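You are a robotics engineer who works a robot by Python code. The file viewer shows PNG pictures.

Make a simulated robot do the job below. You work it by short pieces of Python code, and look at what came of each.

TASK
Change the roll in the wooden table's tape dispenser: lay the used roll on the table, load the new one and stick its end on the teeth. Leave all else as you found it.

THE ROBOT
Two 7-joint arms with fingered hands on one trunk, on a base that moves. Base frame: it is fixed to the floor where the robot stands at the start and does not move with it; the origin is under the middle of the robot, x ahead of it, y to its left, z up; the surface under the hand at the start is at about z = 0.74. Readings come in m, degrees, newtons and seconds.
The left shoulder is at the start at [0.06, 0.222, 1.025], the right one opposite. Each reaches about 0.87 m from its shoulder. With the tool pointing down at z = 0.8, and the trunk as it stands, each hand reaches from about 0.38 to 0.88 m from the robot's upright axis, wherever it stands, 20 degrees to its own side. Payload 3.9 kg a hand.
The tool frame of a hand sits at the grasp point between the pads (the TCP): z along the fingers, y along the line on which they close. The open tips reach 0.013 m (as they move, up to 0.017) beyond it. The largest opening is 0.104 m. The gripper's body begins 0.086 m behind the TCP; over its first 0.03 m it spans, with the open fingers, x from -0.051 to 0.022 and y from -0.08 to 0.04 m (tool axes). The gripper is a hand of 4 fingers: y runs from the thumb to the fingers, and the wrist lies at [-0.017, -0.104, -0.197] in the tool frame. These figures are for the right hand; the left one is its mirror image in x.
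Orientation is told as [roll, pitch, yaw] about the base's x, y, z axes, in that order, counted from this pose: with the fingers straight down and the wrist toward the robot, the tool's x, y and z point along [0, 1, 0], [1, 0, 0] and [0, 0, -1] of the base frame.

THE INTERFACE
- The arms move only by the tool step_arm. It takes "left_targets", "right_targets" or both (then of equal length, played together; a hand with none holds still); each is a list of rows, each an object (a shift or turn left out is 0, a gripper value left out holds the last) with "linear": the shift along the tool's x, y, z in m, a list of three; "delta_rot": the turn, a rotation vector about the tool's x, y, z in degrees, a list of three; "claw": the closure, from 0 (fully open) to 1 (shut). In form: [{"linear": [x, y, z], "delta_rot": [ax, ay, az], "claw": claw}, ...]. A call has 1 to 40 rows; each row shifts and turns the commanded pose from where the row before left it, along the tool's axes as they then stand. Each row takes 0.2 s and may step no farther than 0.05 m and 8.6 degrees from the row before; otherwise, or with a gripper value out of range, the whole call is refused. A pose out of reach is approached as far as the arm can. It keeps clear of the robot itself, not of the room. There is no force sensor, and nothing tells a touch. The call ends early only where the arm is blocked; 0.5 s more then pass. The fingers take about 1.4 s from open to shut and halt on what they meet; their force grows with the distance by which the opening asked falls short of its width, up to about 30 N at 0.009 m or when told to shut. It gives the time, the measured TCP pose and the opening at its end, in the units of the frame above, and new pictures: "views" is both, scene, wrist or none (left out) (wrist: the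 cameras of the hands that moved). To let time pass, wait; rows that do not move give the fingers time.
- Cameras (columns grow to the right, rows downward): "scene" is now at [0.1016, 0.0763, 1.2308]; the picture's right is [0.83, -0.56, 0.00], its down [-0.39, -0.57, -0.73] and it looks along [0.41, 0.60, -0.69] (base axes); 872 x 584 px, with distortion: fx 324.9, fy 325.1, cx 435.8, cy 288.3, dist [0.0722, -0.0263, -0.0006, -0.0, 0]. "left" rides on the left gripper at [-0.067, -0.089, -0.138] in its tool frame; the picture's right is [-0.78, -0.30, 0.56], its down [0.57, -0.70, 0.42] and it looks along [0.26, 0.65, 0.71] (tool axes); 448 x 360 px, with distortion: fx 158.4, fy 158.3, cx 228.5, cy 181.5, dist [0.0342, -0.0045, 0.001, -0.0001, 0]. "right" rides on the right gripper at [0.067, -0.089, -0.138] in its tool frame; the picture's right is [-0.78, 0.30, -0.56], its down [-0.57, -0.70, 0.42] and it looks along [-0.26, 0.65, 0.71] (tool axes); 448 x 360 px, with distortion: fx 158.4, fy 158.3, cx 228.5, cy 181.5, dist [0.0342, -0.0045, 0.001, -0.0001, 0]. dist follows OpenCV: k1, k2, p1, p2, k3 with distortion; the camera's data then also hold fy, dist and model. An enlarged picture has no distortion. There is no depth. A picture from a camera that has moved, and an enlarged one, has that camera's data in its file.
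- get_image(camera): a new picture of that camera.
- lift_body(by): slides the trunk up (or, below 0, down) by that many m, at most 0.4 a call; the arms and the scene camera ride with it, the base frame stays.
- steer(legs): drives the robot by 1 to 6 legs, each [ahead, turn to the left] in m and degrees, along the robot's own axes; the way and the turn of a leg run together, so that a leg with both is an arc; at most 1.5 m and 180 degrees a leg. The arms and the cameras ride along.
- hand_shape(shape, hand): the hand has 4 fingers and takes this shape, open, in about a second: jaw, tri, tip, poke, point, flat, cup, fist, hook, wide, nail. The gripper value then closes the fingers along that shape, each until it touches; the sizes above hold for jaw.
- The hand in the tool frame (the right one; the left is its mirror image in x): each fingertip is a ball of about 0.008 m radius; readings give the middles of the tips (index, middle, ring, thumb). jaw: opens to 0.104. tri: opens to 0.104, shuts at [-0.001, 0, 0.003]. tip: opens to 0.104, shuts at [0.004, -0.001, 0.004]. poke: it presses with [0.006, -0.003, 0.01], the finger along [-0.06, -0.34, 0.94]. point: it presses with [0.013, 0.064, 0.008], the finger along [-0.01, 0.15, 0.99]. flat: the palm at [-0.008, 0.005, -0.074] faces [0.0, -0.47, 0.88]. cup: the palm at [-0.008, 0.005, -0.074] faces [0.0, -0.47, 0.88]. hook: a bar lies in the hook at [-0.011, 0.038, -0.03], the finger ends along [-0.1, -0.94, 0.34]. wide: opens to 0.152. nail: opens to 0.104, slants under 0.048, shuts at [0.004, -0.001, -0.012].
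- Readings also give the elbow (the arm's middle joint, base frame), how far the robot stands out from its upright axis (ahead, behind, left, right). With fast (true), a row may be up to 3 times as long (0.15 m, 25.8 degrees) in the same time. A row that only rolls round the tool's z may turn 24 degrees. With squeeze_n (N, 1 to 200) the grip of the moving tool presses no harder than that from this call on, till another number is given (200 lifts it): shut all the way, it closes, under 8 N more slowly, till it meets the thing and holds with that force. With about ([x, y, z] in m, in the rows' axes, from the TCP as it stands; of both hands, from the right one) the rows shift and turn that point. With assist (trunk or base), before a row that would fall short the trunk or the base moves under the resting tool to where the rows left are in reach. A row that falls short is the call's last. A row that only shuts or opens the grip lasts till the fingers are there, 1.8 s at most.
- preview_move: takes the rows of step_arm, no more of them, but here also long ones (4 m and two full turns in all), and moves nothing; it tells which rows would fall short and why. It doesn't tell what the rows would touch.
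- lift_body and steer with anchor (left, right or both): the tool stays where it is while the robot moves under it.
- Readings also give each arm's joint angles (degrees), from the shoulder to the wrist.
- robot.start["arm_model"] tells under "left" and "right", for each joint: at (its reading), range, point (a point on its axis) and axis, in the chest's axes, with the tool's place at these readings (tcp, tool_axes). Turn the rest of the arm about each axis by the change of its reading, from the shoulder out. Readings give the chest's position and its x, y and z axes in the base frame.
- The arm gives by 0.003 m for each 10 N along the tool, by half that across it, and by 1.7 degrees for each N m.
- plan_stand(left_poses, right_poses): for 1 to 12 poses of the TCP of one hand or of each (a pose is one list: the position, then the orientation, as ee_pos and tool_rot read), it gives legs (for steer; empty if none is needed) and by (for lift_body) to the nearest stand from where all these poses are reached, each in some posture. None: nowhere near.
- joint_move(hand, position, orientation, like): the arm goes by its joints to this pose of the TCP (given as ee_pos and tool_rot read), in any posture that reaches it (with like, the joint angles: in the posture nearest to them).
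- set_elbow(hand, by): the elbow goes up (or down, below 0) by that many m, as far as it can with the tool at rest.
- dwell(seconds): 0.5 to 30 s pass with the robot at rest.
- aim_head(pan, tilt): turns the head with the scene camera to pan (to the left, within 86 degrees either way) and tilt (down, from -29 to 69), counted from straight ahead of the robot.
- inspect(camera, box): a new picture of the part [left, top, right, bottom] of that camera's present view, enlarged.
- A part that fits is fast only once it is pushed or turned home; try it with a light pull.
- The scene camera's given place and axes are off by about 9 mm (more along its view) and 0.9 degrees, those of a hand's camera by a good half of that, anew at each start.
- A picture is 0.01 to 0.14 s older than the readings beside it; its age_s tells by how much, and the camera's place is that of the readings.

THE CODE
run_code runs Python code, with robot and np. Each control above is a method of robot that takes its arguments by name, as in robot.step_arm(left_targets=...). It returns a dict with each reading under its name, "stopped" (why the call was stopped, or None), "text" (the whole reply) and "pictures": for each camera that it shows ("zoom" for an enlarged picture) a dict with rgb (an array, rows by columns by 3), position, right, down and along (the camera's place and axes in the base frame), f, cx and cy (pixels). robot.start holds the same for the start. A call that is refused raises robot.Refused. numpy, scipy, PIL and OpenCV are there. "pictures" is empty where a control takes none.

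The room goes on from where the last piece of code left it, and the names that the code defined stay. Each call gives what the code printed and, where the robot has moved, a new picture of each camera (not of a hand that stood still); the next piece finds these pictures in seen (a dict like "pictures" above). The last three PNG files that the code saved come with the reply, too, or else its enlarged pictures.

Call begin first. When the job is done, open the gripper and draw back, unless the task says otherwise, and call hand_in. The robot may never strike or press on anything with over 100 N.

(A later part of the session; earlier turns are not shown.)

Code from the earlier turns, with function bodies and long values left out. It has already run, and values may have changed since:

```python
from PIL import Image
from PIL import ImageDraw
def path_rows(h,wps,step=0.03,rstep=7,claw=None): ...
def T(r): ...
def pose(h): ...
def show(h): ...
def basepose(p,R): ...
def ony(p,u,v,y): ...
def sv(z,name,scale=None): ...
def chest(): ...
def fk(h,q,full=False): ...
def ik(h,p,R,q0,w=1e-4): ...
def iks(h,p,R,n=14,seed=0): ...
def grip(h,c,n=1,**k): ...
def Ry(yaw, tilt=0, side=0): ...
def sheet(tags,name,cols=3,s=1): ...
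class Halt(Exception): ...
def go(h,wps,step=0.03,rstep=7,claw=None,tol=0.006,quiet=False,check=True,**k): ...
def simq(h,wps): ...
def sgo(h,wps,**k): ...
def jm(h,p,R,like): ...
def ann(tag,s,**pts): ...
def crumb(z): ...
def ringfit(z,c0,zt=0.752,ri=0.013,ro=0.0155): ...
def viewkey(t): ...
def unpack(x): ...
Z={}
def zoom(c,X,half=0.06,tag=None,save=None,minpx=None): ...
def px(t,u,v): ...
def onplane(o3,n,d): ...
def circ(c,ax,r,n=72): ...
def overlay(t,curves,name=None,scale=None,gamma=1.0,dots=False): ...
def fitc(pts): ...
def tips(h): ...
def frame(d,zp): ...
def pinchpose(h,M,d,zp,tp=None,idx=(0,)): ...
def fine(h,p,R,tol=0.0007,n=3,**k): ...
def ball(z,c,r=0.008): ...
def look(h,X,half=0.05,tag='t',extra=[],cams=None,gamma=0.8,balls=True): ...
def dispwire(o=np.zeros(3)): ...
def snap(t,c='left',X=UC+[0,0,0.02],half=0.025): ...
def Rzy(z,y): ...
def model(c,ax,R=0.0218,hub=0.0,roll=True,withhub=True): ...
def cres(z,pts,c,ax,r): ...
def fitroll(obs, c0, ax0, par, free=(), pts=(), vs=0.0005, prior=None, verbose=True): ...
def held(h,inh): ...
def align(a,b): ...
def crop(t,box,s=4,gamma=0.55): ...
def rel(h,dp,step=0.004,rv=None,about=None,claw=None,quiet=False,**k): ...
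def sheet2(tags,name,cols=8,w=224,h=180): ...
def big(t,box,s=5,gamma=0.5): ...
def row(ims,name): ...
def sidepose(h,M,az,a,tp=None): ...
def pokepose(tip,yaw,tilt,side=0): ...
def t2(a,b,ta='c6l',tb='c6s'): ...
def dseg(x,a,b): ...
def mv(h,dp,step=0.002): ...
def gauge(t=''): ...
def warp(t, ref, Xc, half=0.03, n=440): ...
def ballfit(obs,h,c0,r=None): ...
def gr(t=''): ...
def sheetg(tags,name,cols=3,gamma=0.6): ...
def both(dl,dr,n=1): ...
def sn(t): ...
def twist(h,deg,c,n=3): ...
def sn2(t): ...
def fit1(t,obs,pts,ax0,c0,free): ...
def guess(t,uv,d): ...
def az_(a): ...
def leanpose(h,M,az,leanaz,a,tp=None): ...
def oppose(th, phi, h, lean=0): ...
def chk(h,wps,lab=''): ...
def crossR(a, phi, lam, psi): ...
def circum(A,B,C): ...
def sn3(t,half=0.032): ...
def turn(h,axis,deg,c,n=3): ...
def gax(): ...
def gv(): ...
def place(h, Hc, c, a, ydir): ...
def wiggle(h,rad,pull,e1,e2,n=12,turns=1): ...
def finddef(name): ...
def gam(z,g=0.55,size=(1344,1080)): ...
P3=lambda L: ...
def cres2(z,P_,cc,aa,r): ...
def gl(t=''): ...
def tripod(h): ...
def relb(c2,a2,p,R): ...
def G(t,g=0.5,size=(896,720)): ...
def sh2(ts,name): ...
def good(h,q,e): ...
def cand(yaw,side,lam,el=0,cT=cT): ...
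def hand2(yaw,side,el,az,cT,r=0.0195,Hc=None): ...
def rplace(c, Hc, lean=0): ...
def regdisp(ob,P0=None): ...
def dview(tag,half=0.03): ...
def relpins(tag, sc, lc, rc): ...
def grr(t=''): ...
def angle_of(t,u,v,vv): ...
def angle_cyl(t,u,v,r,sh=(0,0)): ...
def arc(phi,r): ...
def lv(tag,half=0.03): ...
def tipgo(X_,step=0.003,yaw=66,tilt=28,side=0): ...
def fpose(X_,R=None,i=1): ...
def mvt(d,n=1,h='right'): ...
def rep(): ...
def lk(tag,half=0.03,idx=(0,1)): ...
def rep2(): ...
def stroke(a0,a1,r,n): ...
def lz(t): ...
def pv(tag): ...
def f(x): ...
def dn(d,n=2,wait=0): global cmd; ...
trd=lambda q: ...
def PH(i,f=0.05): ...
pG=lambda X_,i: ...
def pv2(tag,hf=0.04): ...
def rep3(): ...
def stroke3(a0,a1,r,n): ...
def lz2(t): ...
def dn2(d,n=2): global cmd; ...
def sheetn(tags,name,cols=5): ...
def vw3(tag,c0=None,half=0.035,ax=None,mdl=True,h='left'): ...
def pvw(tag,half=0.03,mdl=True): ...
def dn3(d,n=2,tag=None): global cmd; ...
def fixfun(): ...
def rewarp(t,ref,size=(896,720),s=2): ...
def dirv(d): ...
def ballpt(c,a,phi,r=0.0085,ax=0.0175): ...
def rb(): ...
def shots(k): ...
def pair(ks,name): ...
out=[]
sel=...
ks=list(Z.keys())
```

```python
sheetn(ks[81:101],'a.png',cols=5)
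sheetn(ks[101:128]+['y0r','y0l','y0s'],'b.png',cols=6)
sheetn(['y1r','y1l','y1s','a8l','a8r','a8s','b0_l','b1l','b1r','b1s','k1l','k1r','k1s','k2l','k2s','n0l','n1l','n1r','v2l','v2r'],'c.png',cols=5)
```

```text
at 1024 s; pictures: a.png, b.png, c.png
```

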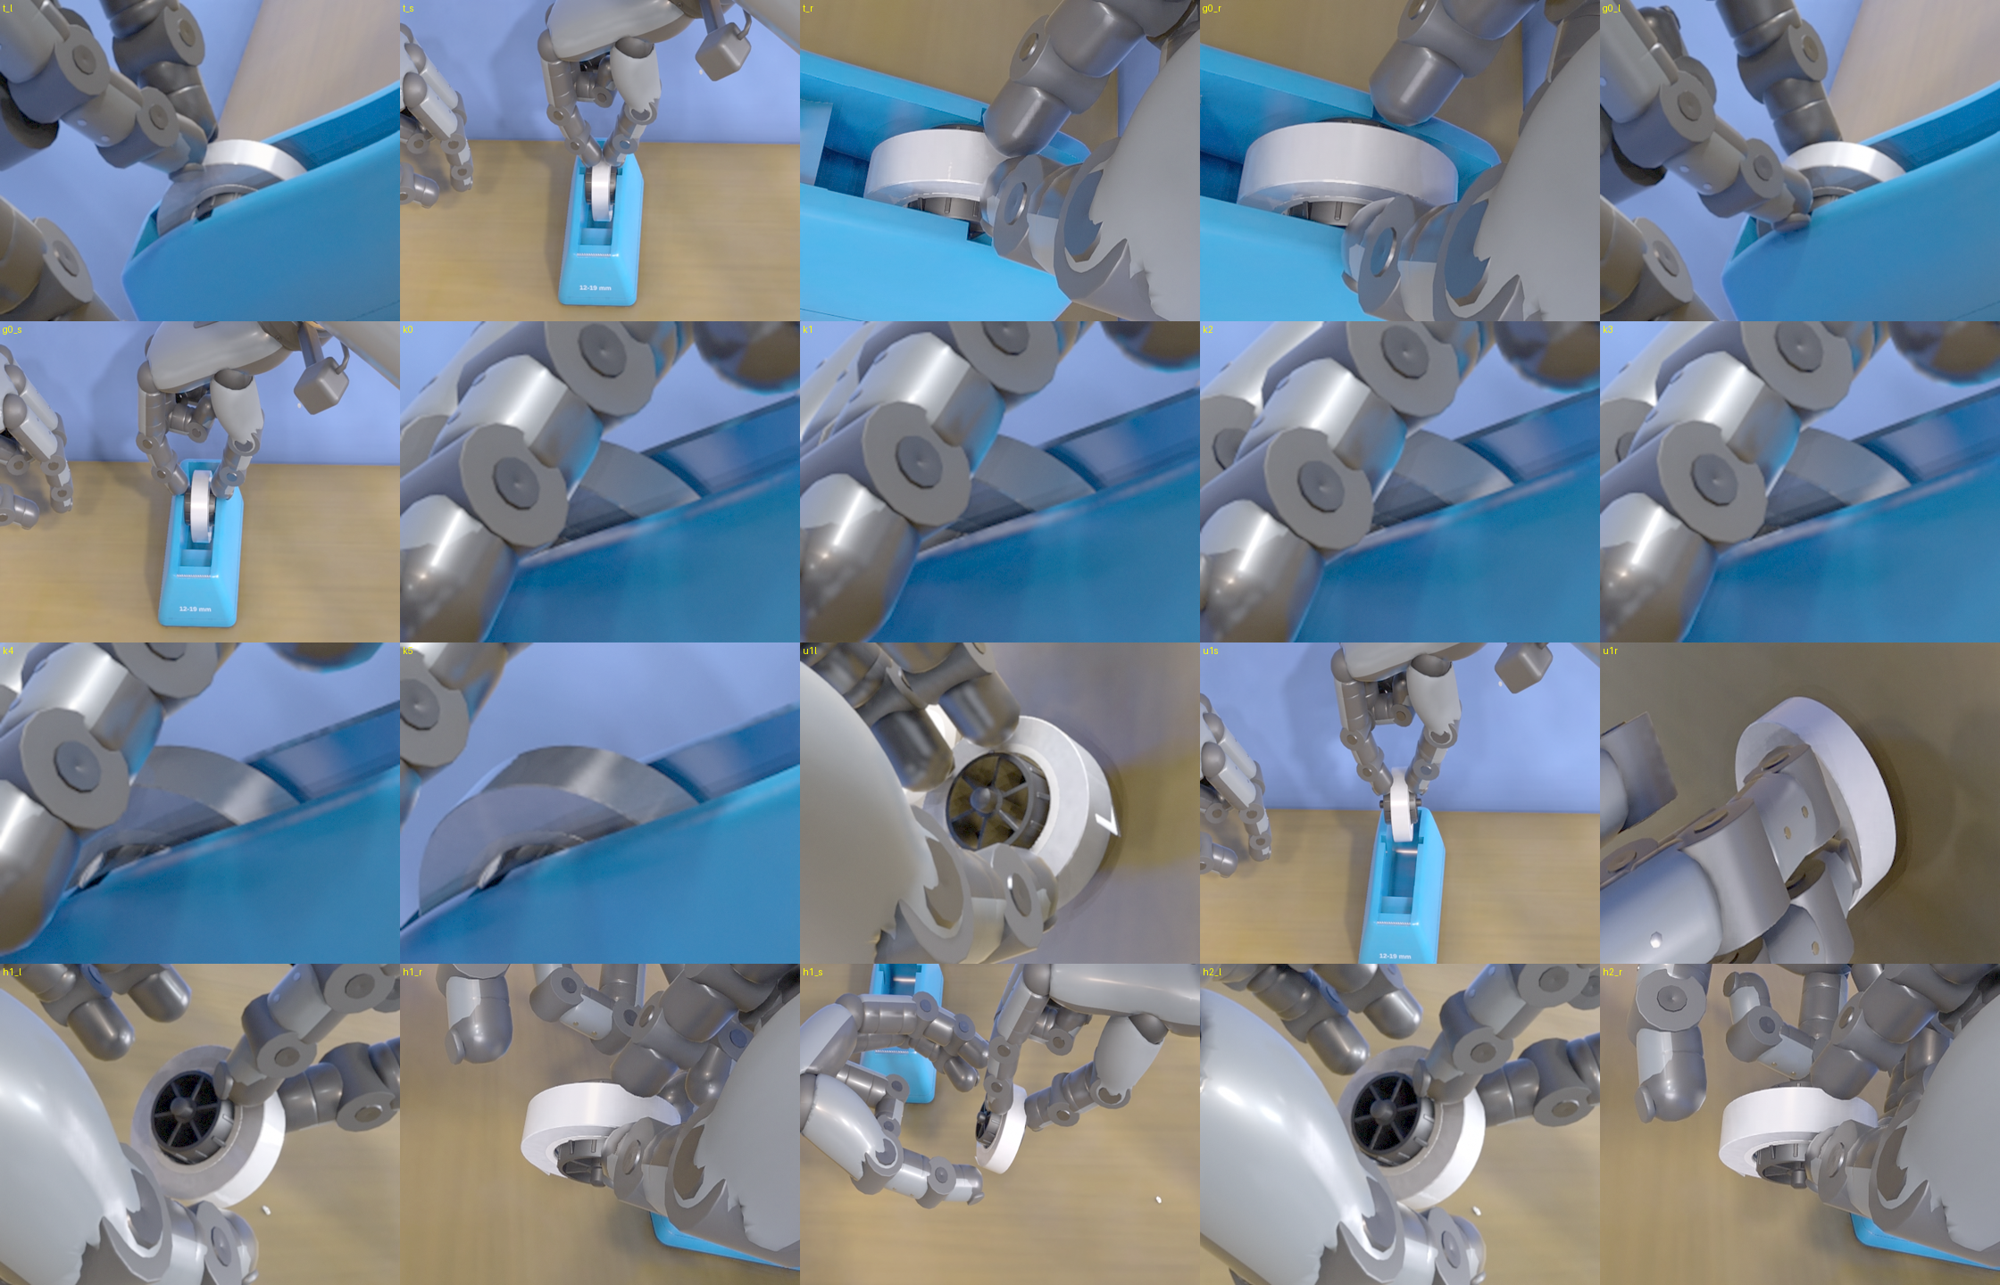

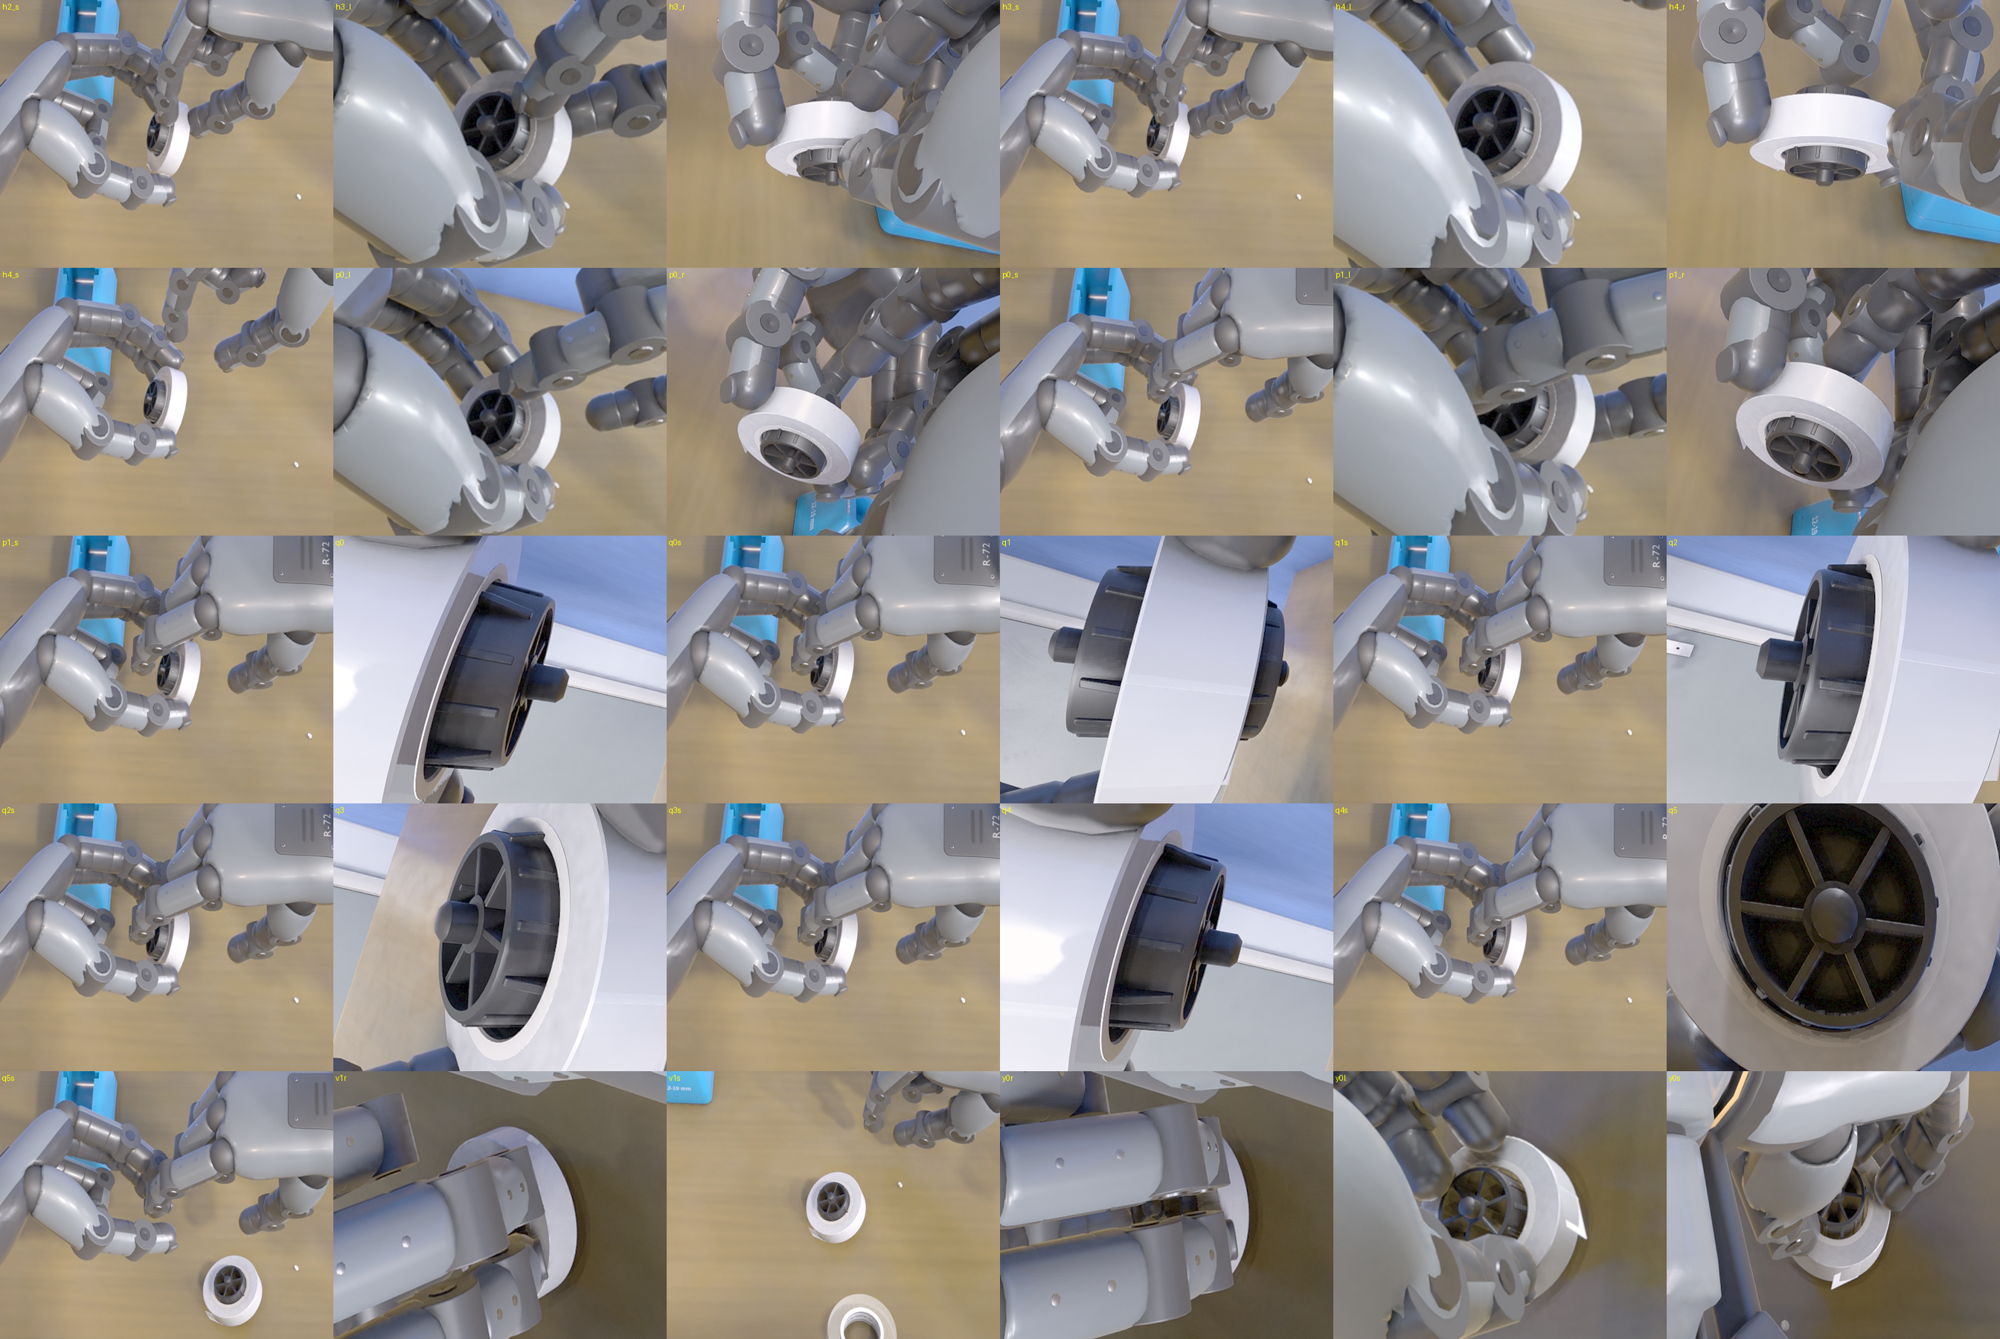

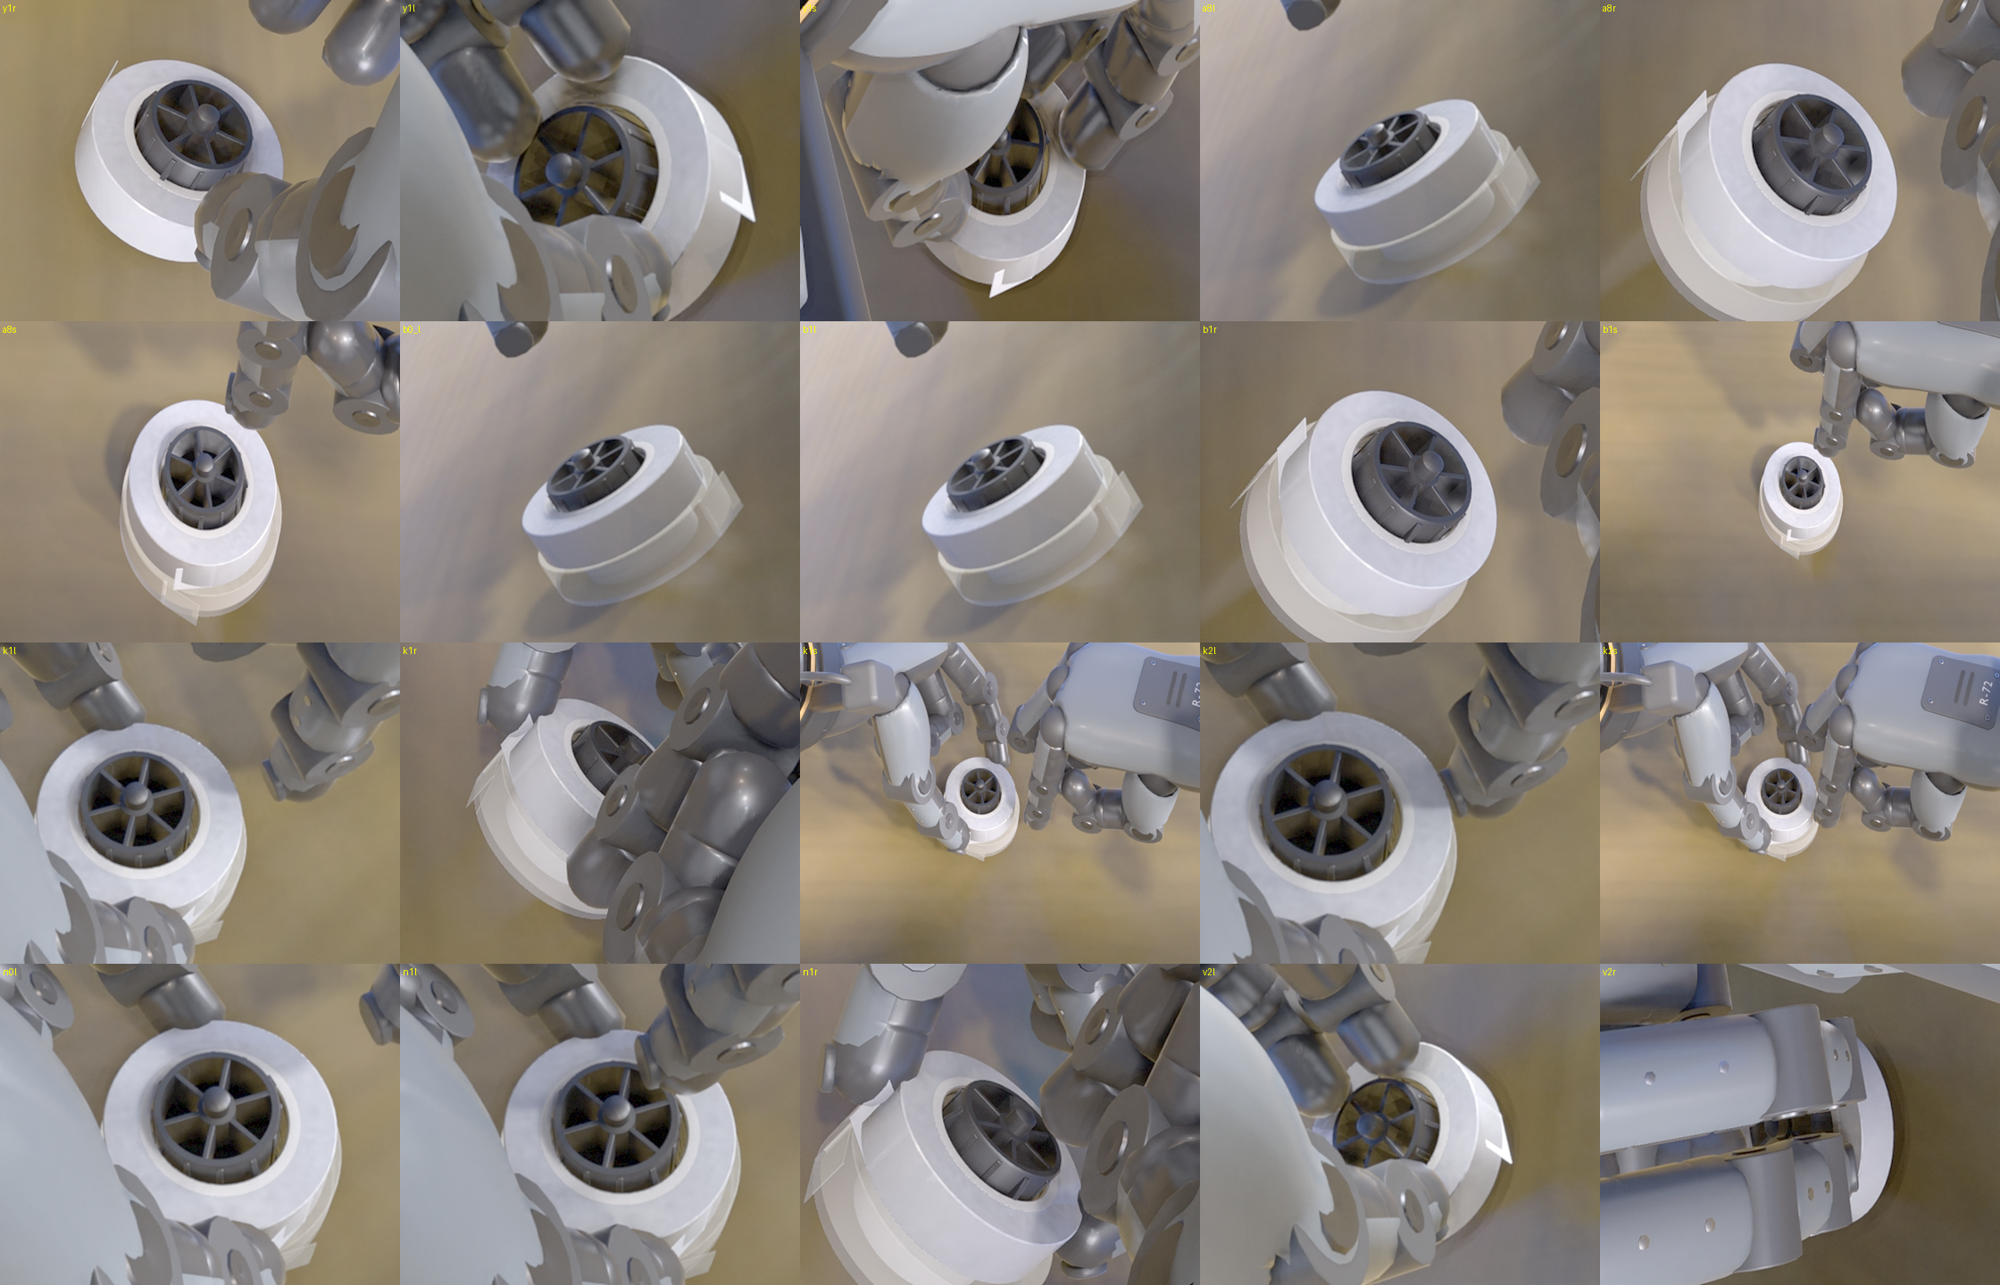

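```python
def two(tags,name,g=0.55):
    ims=[Image.fromarray((255*(Z[t]['rgb']/255.)**g).astype(np.uint8)).resize((896,720),Image.BICUBIC) for t in tags]
    n=len(ims); o=Image.new('RGB',(1792,720*((n+1)//2)))
    for i,im in enumerate(ims):
        ImageDraw.Draw(im).text((5,5),tags[i],fill=(255,255,0)); o.paste(im,(896*(i%2),720*(i//2)))
    o.save(name)
two(['q0','q1','q2','q3'],'a.png'); two(['q4','q5','q6','q7'],'b.png')
print(' '.join('%d:%s'%(i,k) for i,k in enumerate(ks) if i>=470))
```

```text
470:e3r 471:e3l 472:e3s 473:e4r 474:e4l 475:e5r 476:e5l 477:e6l 478:e7r 479:e7l 480:e8r 481:e8l 482:e9r 483:e9l 484:h5_r 485:h5_l 486:h5_s 487:h6_r 488:h6_l 489:h6_s 490:l0s 491:l1s 492:l2s 493:l4s 494:l4l 495:l4r 496:m0s 497:sp0l 498:sp0s 499:sp1l 500:sp1s 501:sp2l 502:sp2s 503:sp3l 504:sp3s 505:sq0 506:sq1 507:sq1l 508:sq1r 509:sq2 510:sq3r 511:sq4r 512:pl0 513:pl0s 514:fs0l 515:fs0s 516:fs0r 517:fs1l 518:fs1s 519:fs2l 520:fs2s 521:fs3l 522:fs4l 523:fs4s 524:sq5r 525:ft0l 526:ft0s 527:g6 528:g7 529:g8 530:g9 531:sq6r 532:sq6s 533:pa0l 534:pa0r 535:pa0s 536:pa1l 537:pa1r 538:pa1s 539:pa2l 540:pa2r 541:pa2s 542:pa3l 543:pa3r 544:pa3s 545:pb0 546:pb1 547:pb2 548:pb3 549:pa4l 550:pa4r 551:pa4s 552:sq7r 553:sq7s 554:dsp 555:fu0l 556:fu0s 557:h1 558:h2 559:h3 560:sq8s 561:ph0l 562:ph0r 563:ph0s 564:i0 565:i1 566:i2 567:i3 568:i4 569:ph1l 570:ph1r 571:ph1s 572:j0 573:j1 574:j2 575:j3 576:j4 577:j5 578:sq9r 579:sq9s 580:sr0r 581:sr1r 582:x0_r 583:x0_l 584:x0_s 585:x1_r 586:x1_l 587:x1_s 588:x2_r 589:x2_l 590:x2_s 591:hv0r 592:hv0l 593:hv0s 594:hv1r 595:hv1l 596:hv1s 597:hv2r 598:hv2l 599:hv2s 600:hv3r 601:hv3l 602:hv3s 603:pl0r 604:pl0l 605:tb0r 606:tb0l 607:tb0s 608:pk0l 609:pk0s 610:bp0l 611:bp0r 612:bp0s 613:n0 614:n1 615:n2 616:n3 617:n4 618:n5 619:n6 620:n7 621:n7r 622:tb1r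 623:tb1l 624:tb1s 625:tb2r 626:tb2l 627:tb2s 628:o0 629:o1 630:o2 631:o3 632:o4 633:o5 634:o6 635:o7 636:o8 637:o9 638:o10 639:o10r 640:tb3r 641:tb3l 642:tb3s 643:t1 644:t2 645:t3 646:m0 647:m1 648:m2 649:m3 650:m4 651:m5 652:t0 653:s0 654:s3 655:s4 656:s5
at 1024 s; pictures: a.png, b.png
```

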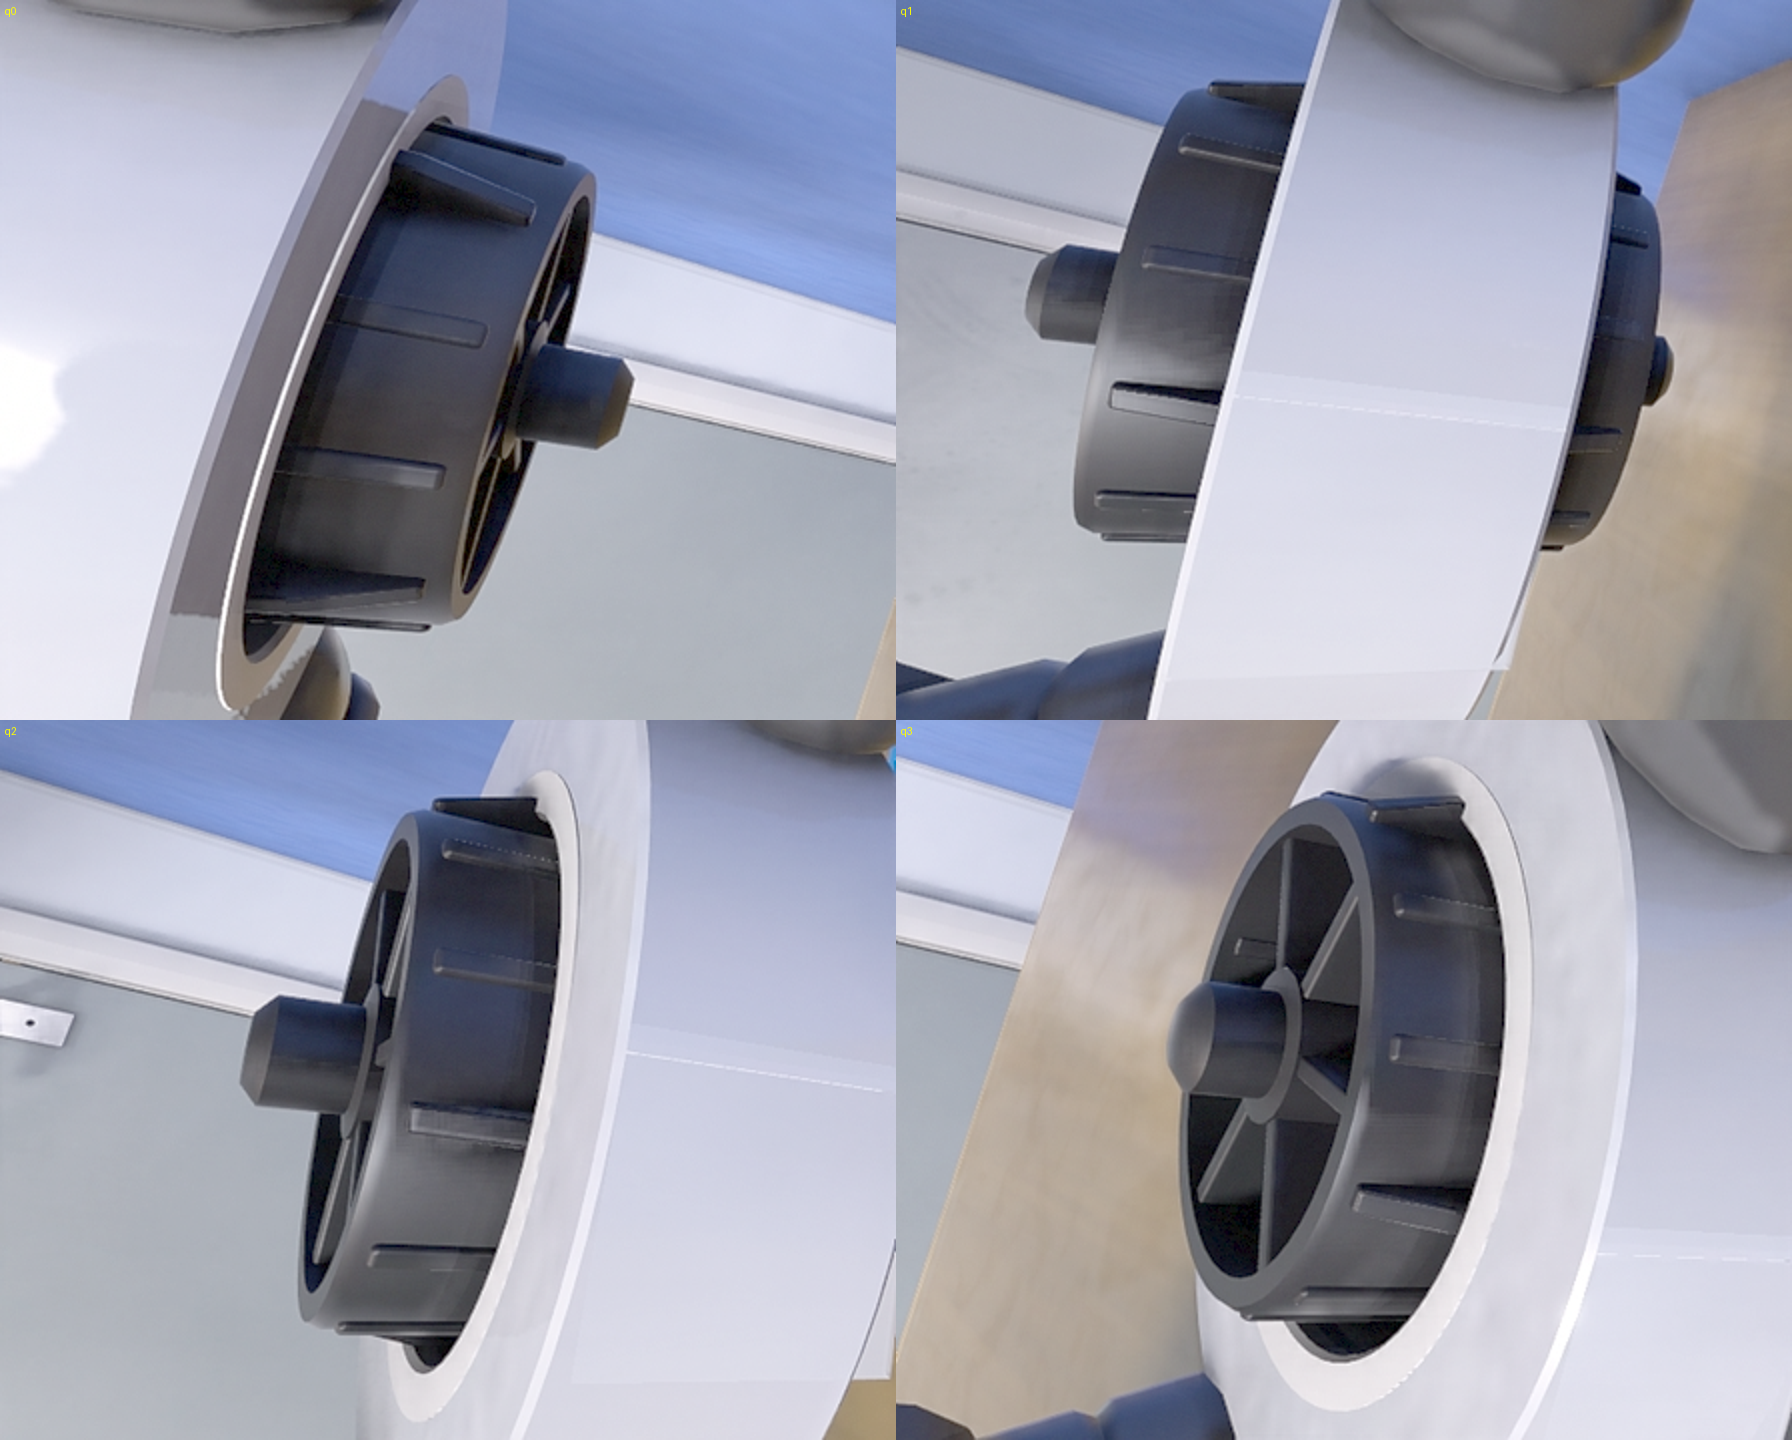

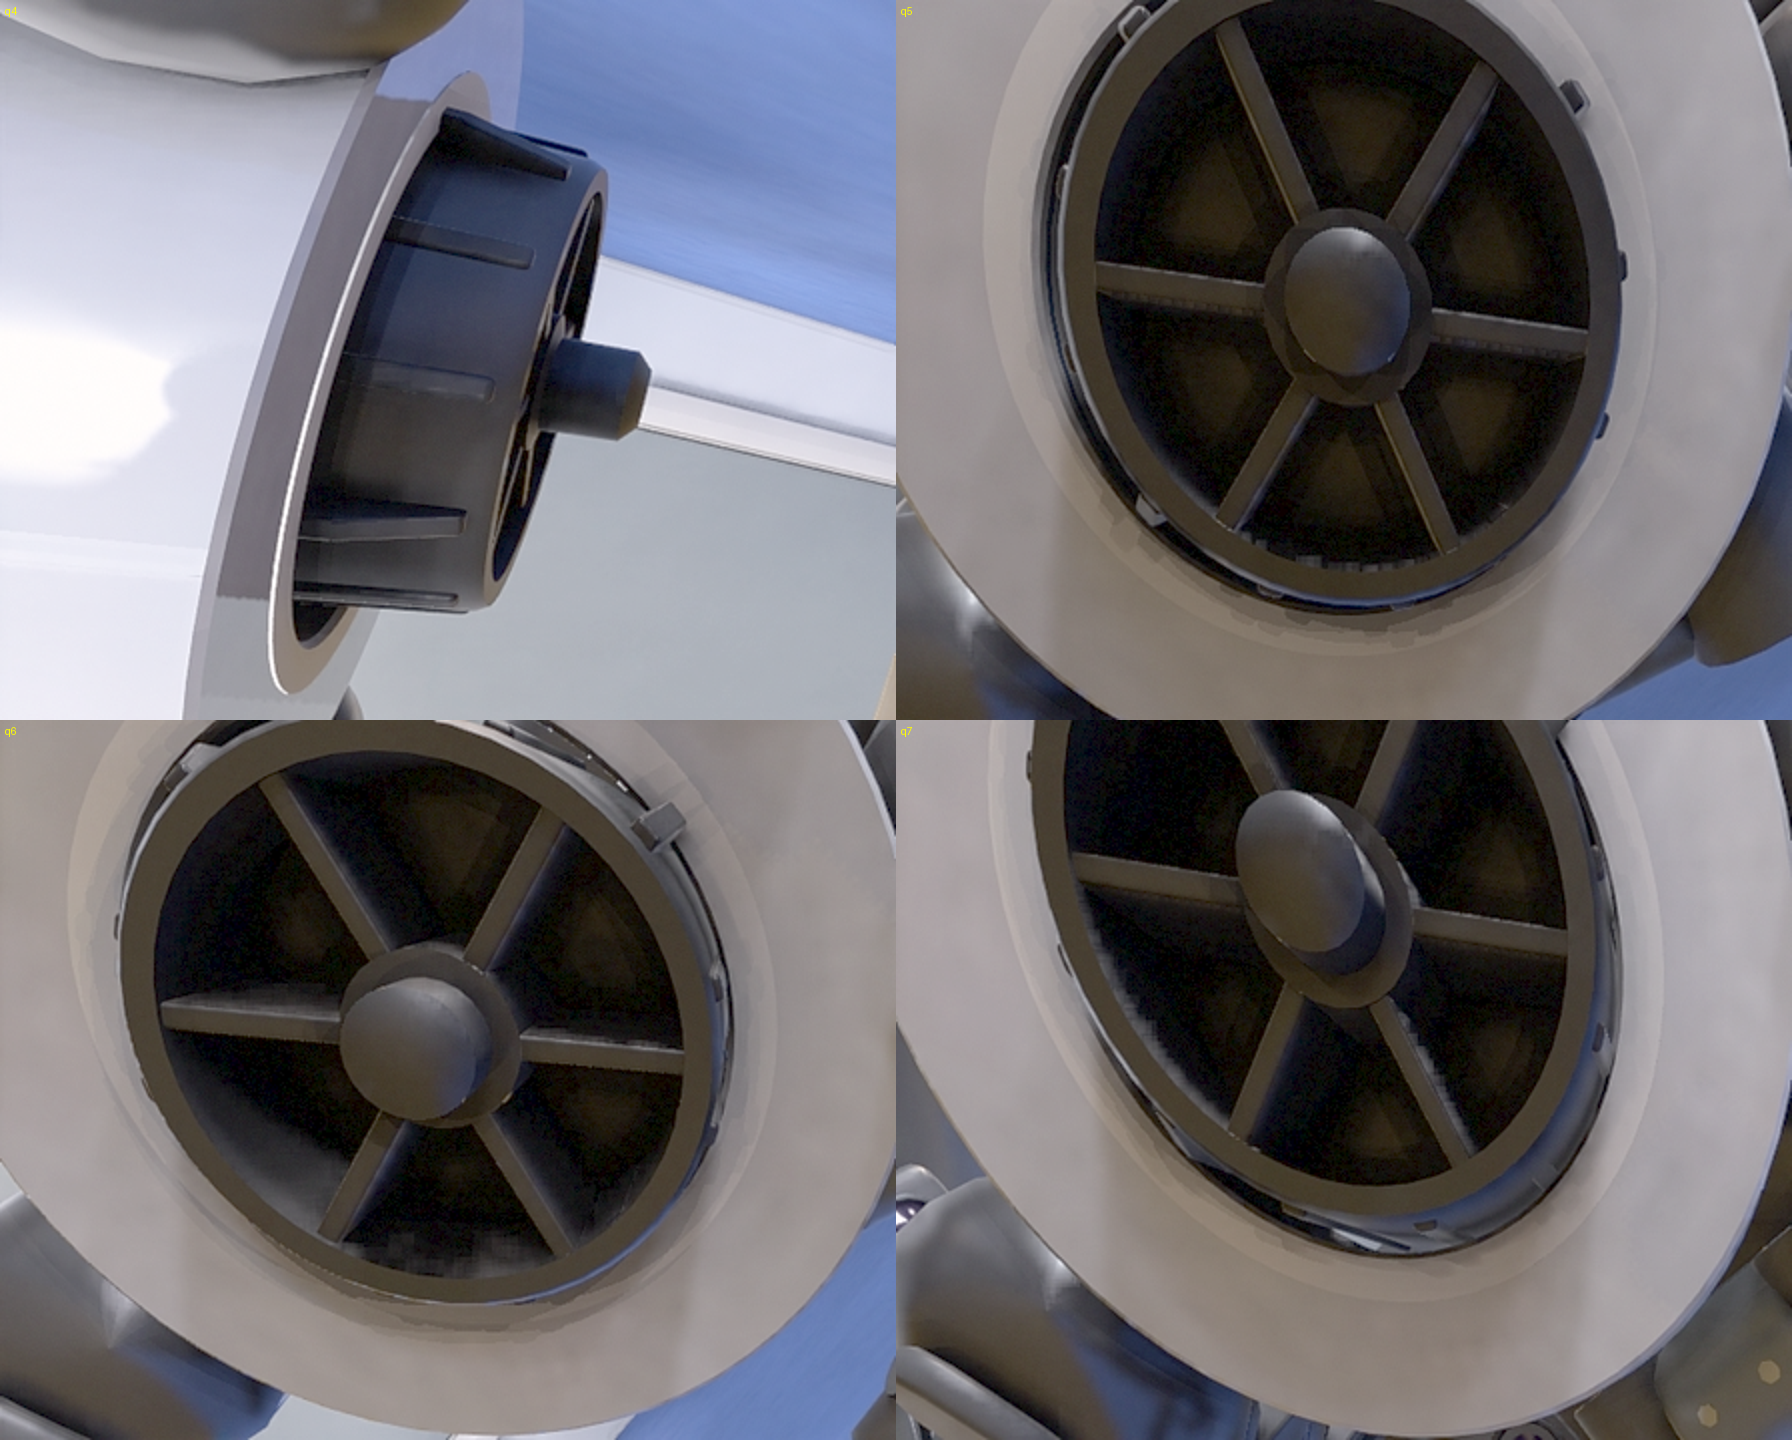

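```python
sheetn(ks[490:534],'a.png',cols=7)
sheetn(ks[534:582],'b.png',cols=7)
sheetn(ks[582:643],'c.png',cols=8)
```

```text
at 1024 s; pictures: a.png, b.png, c.png
```

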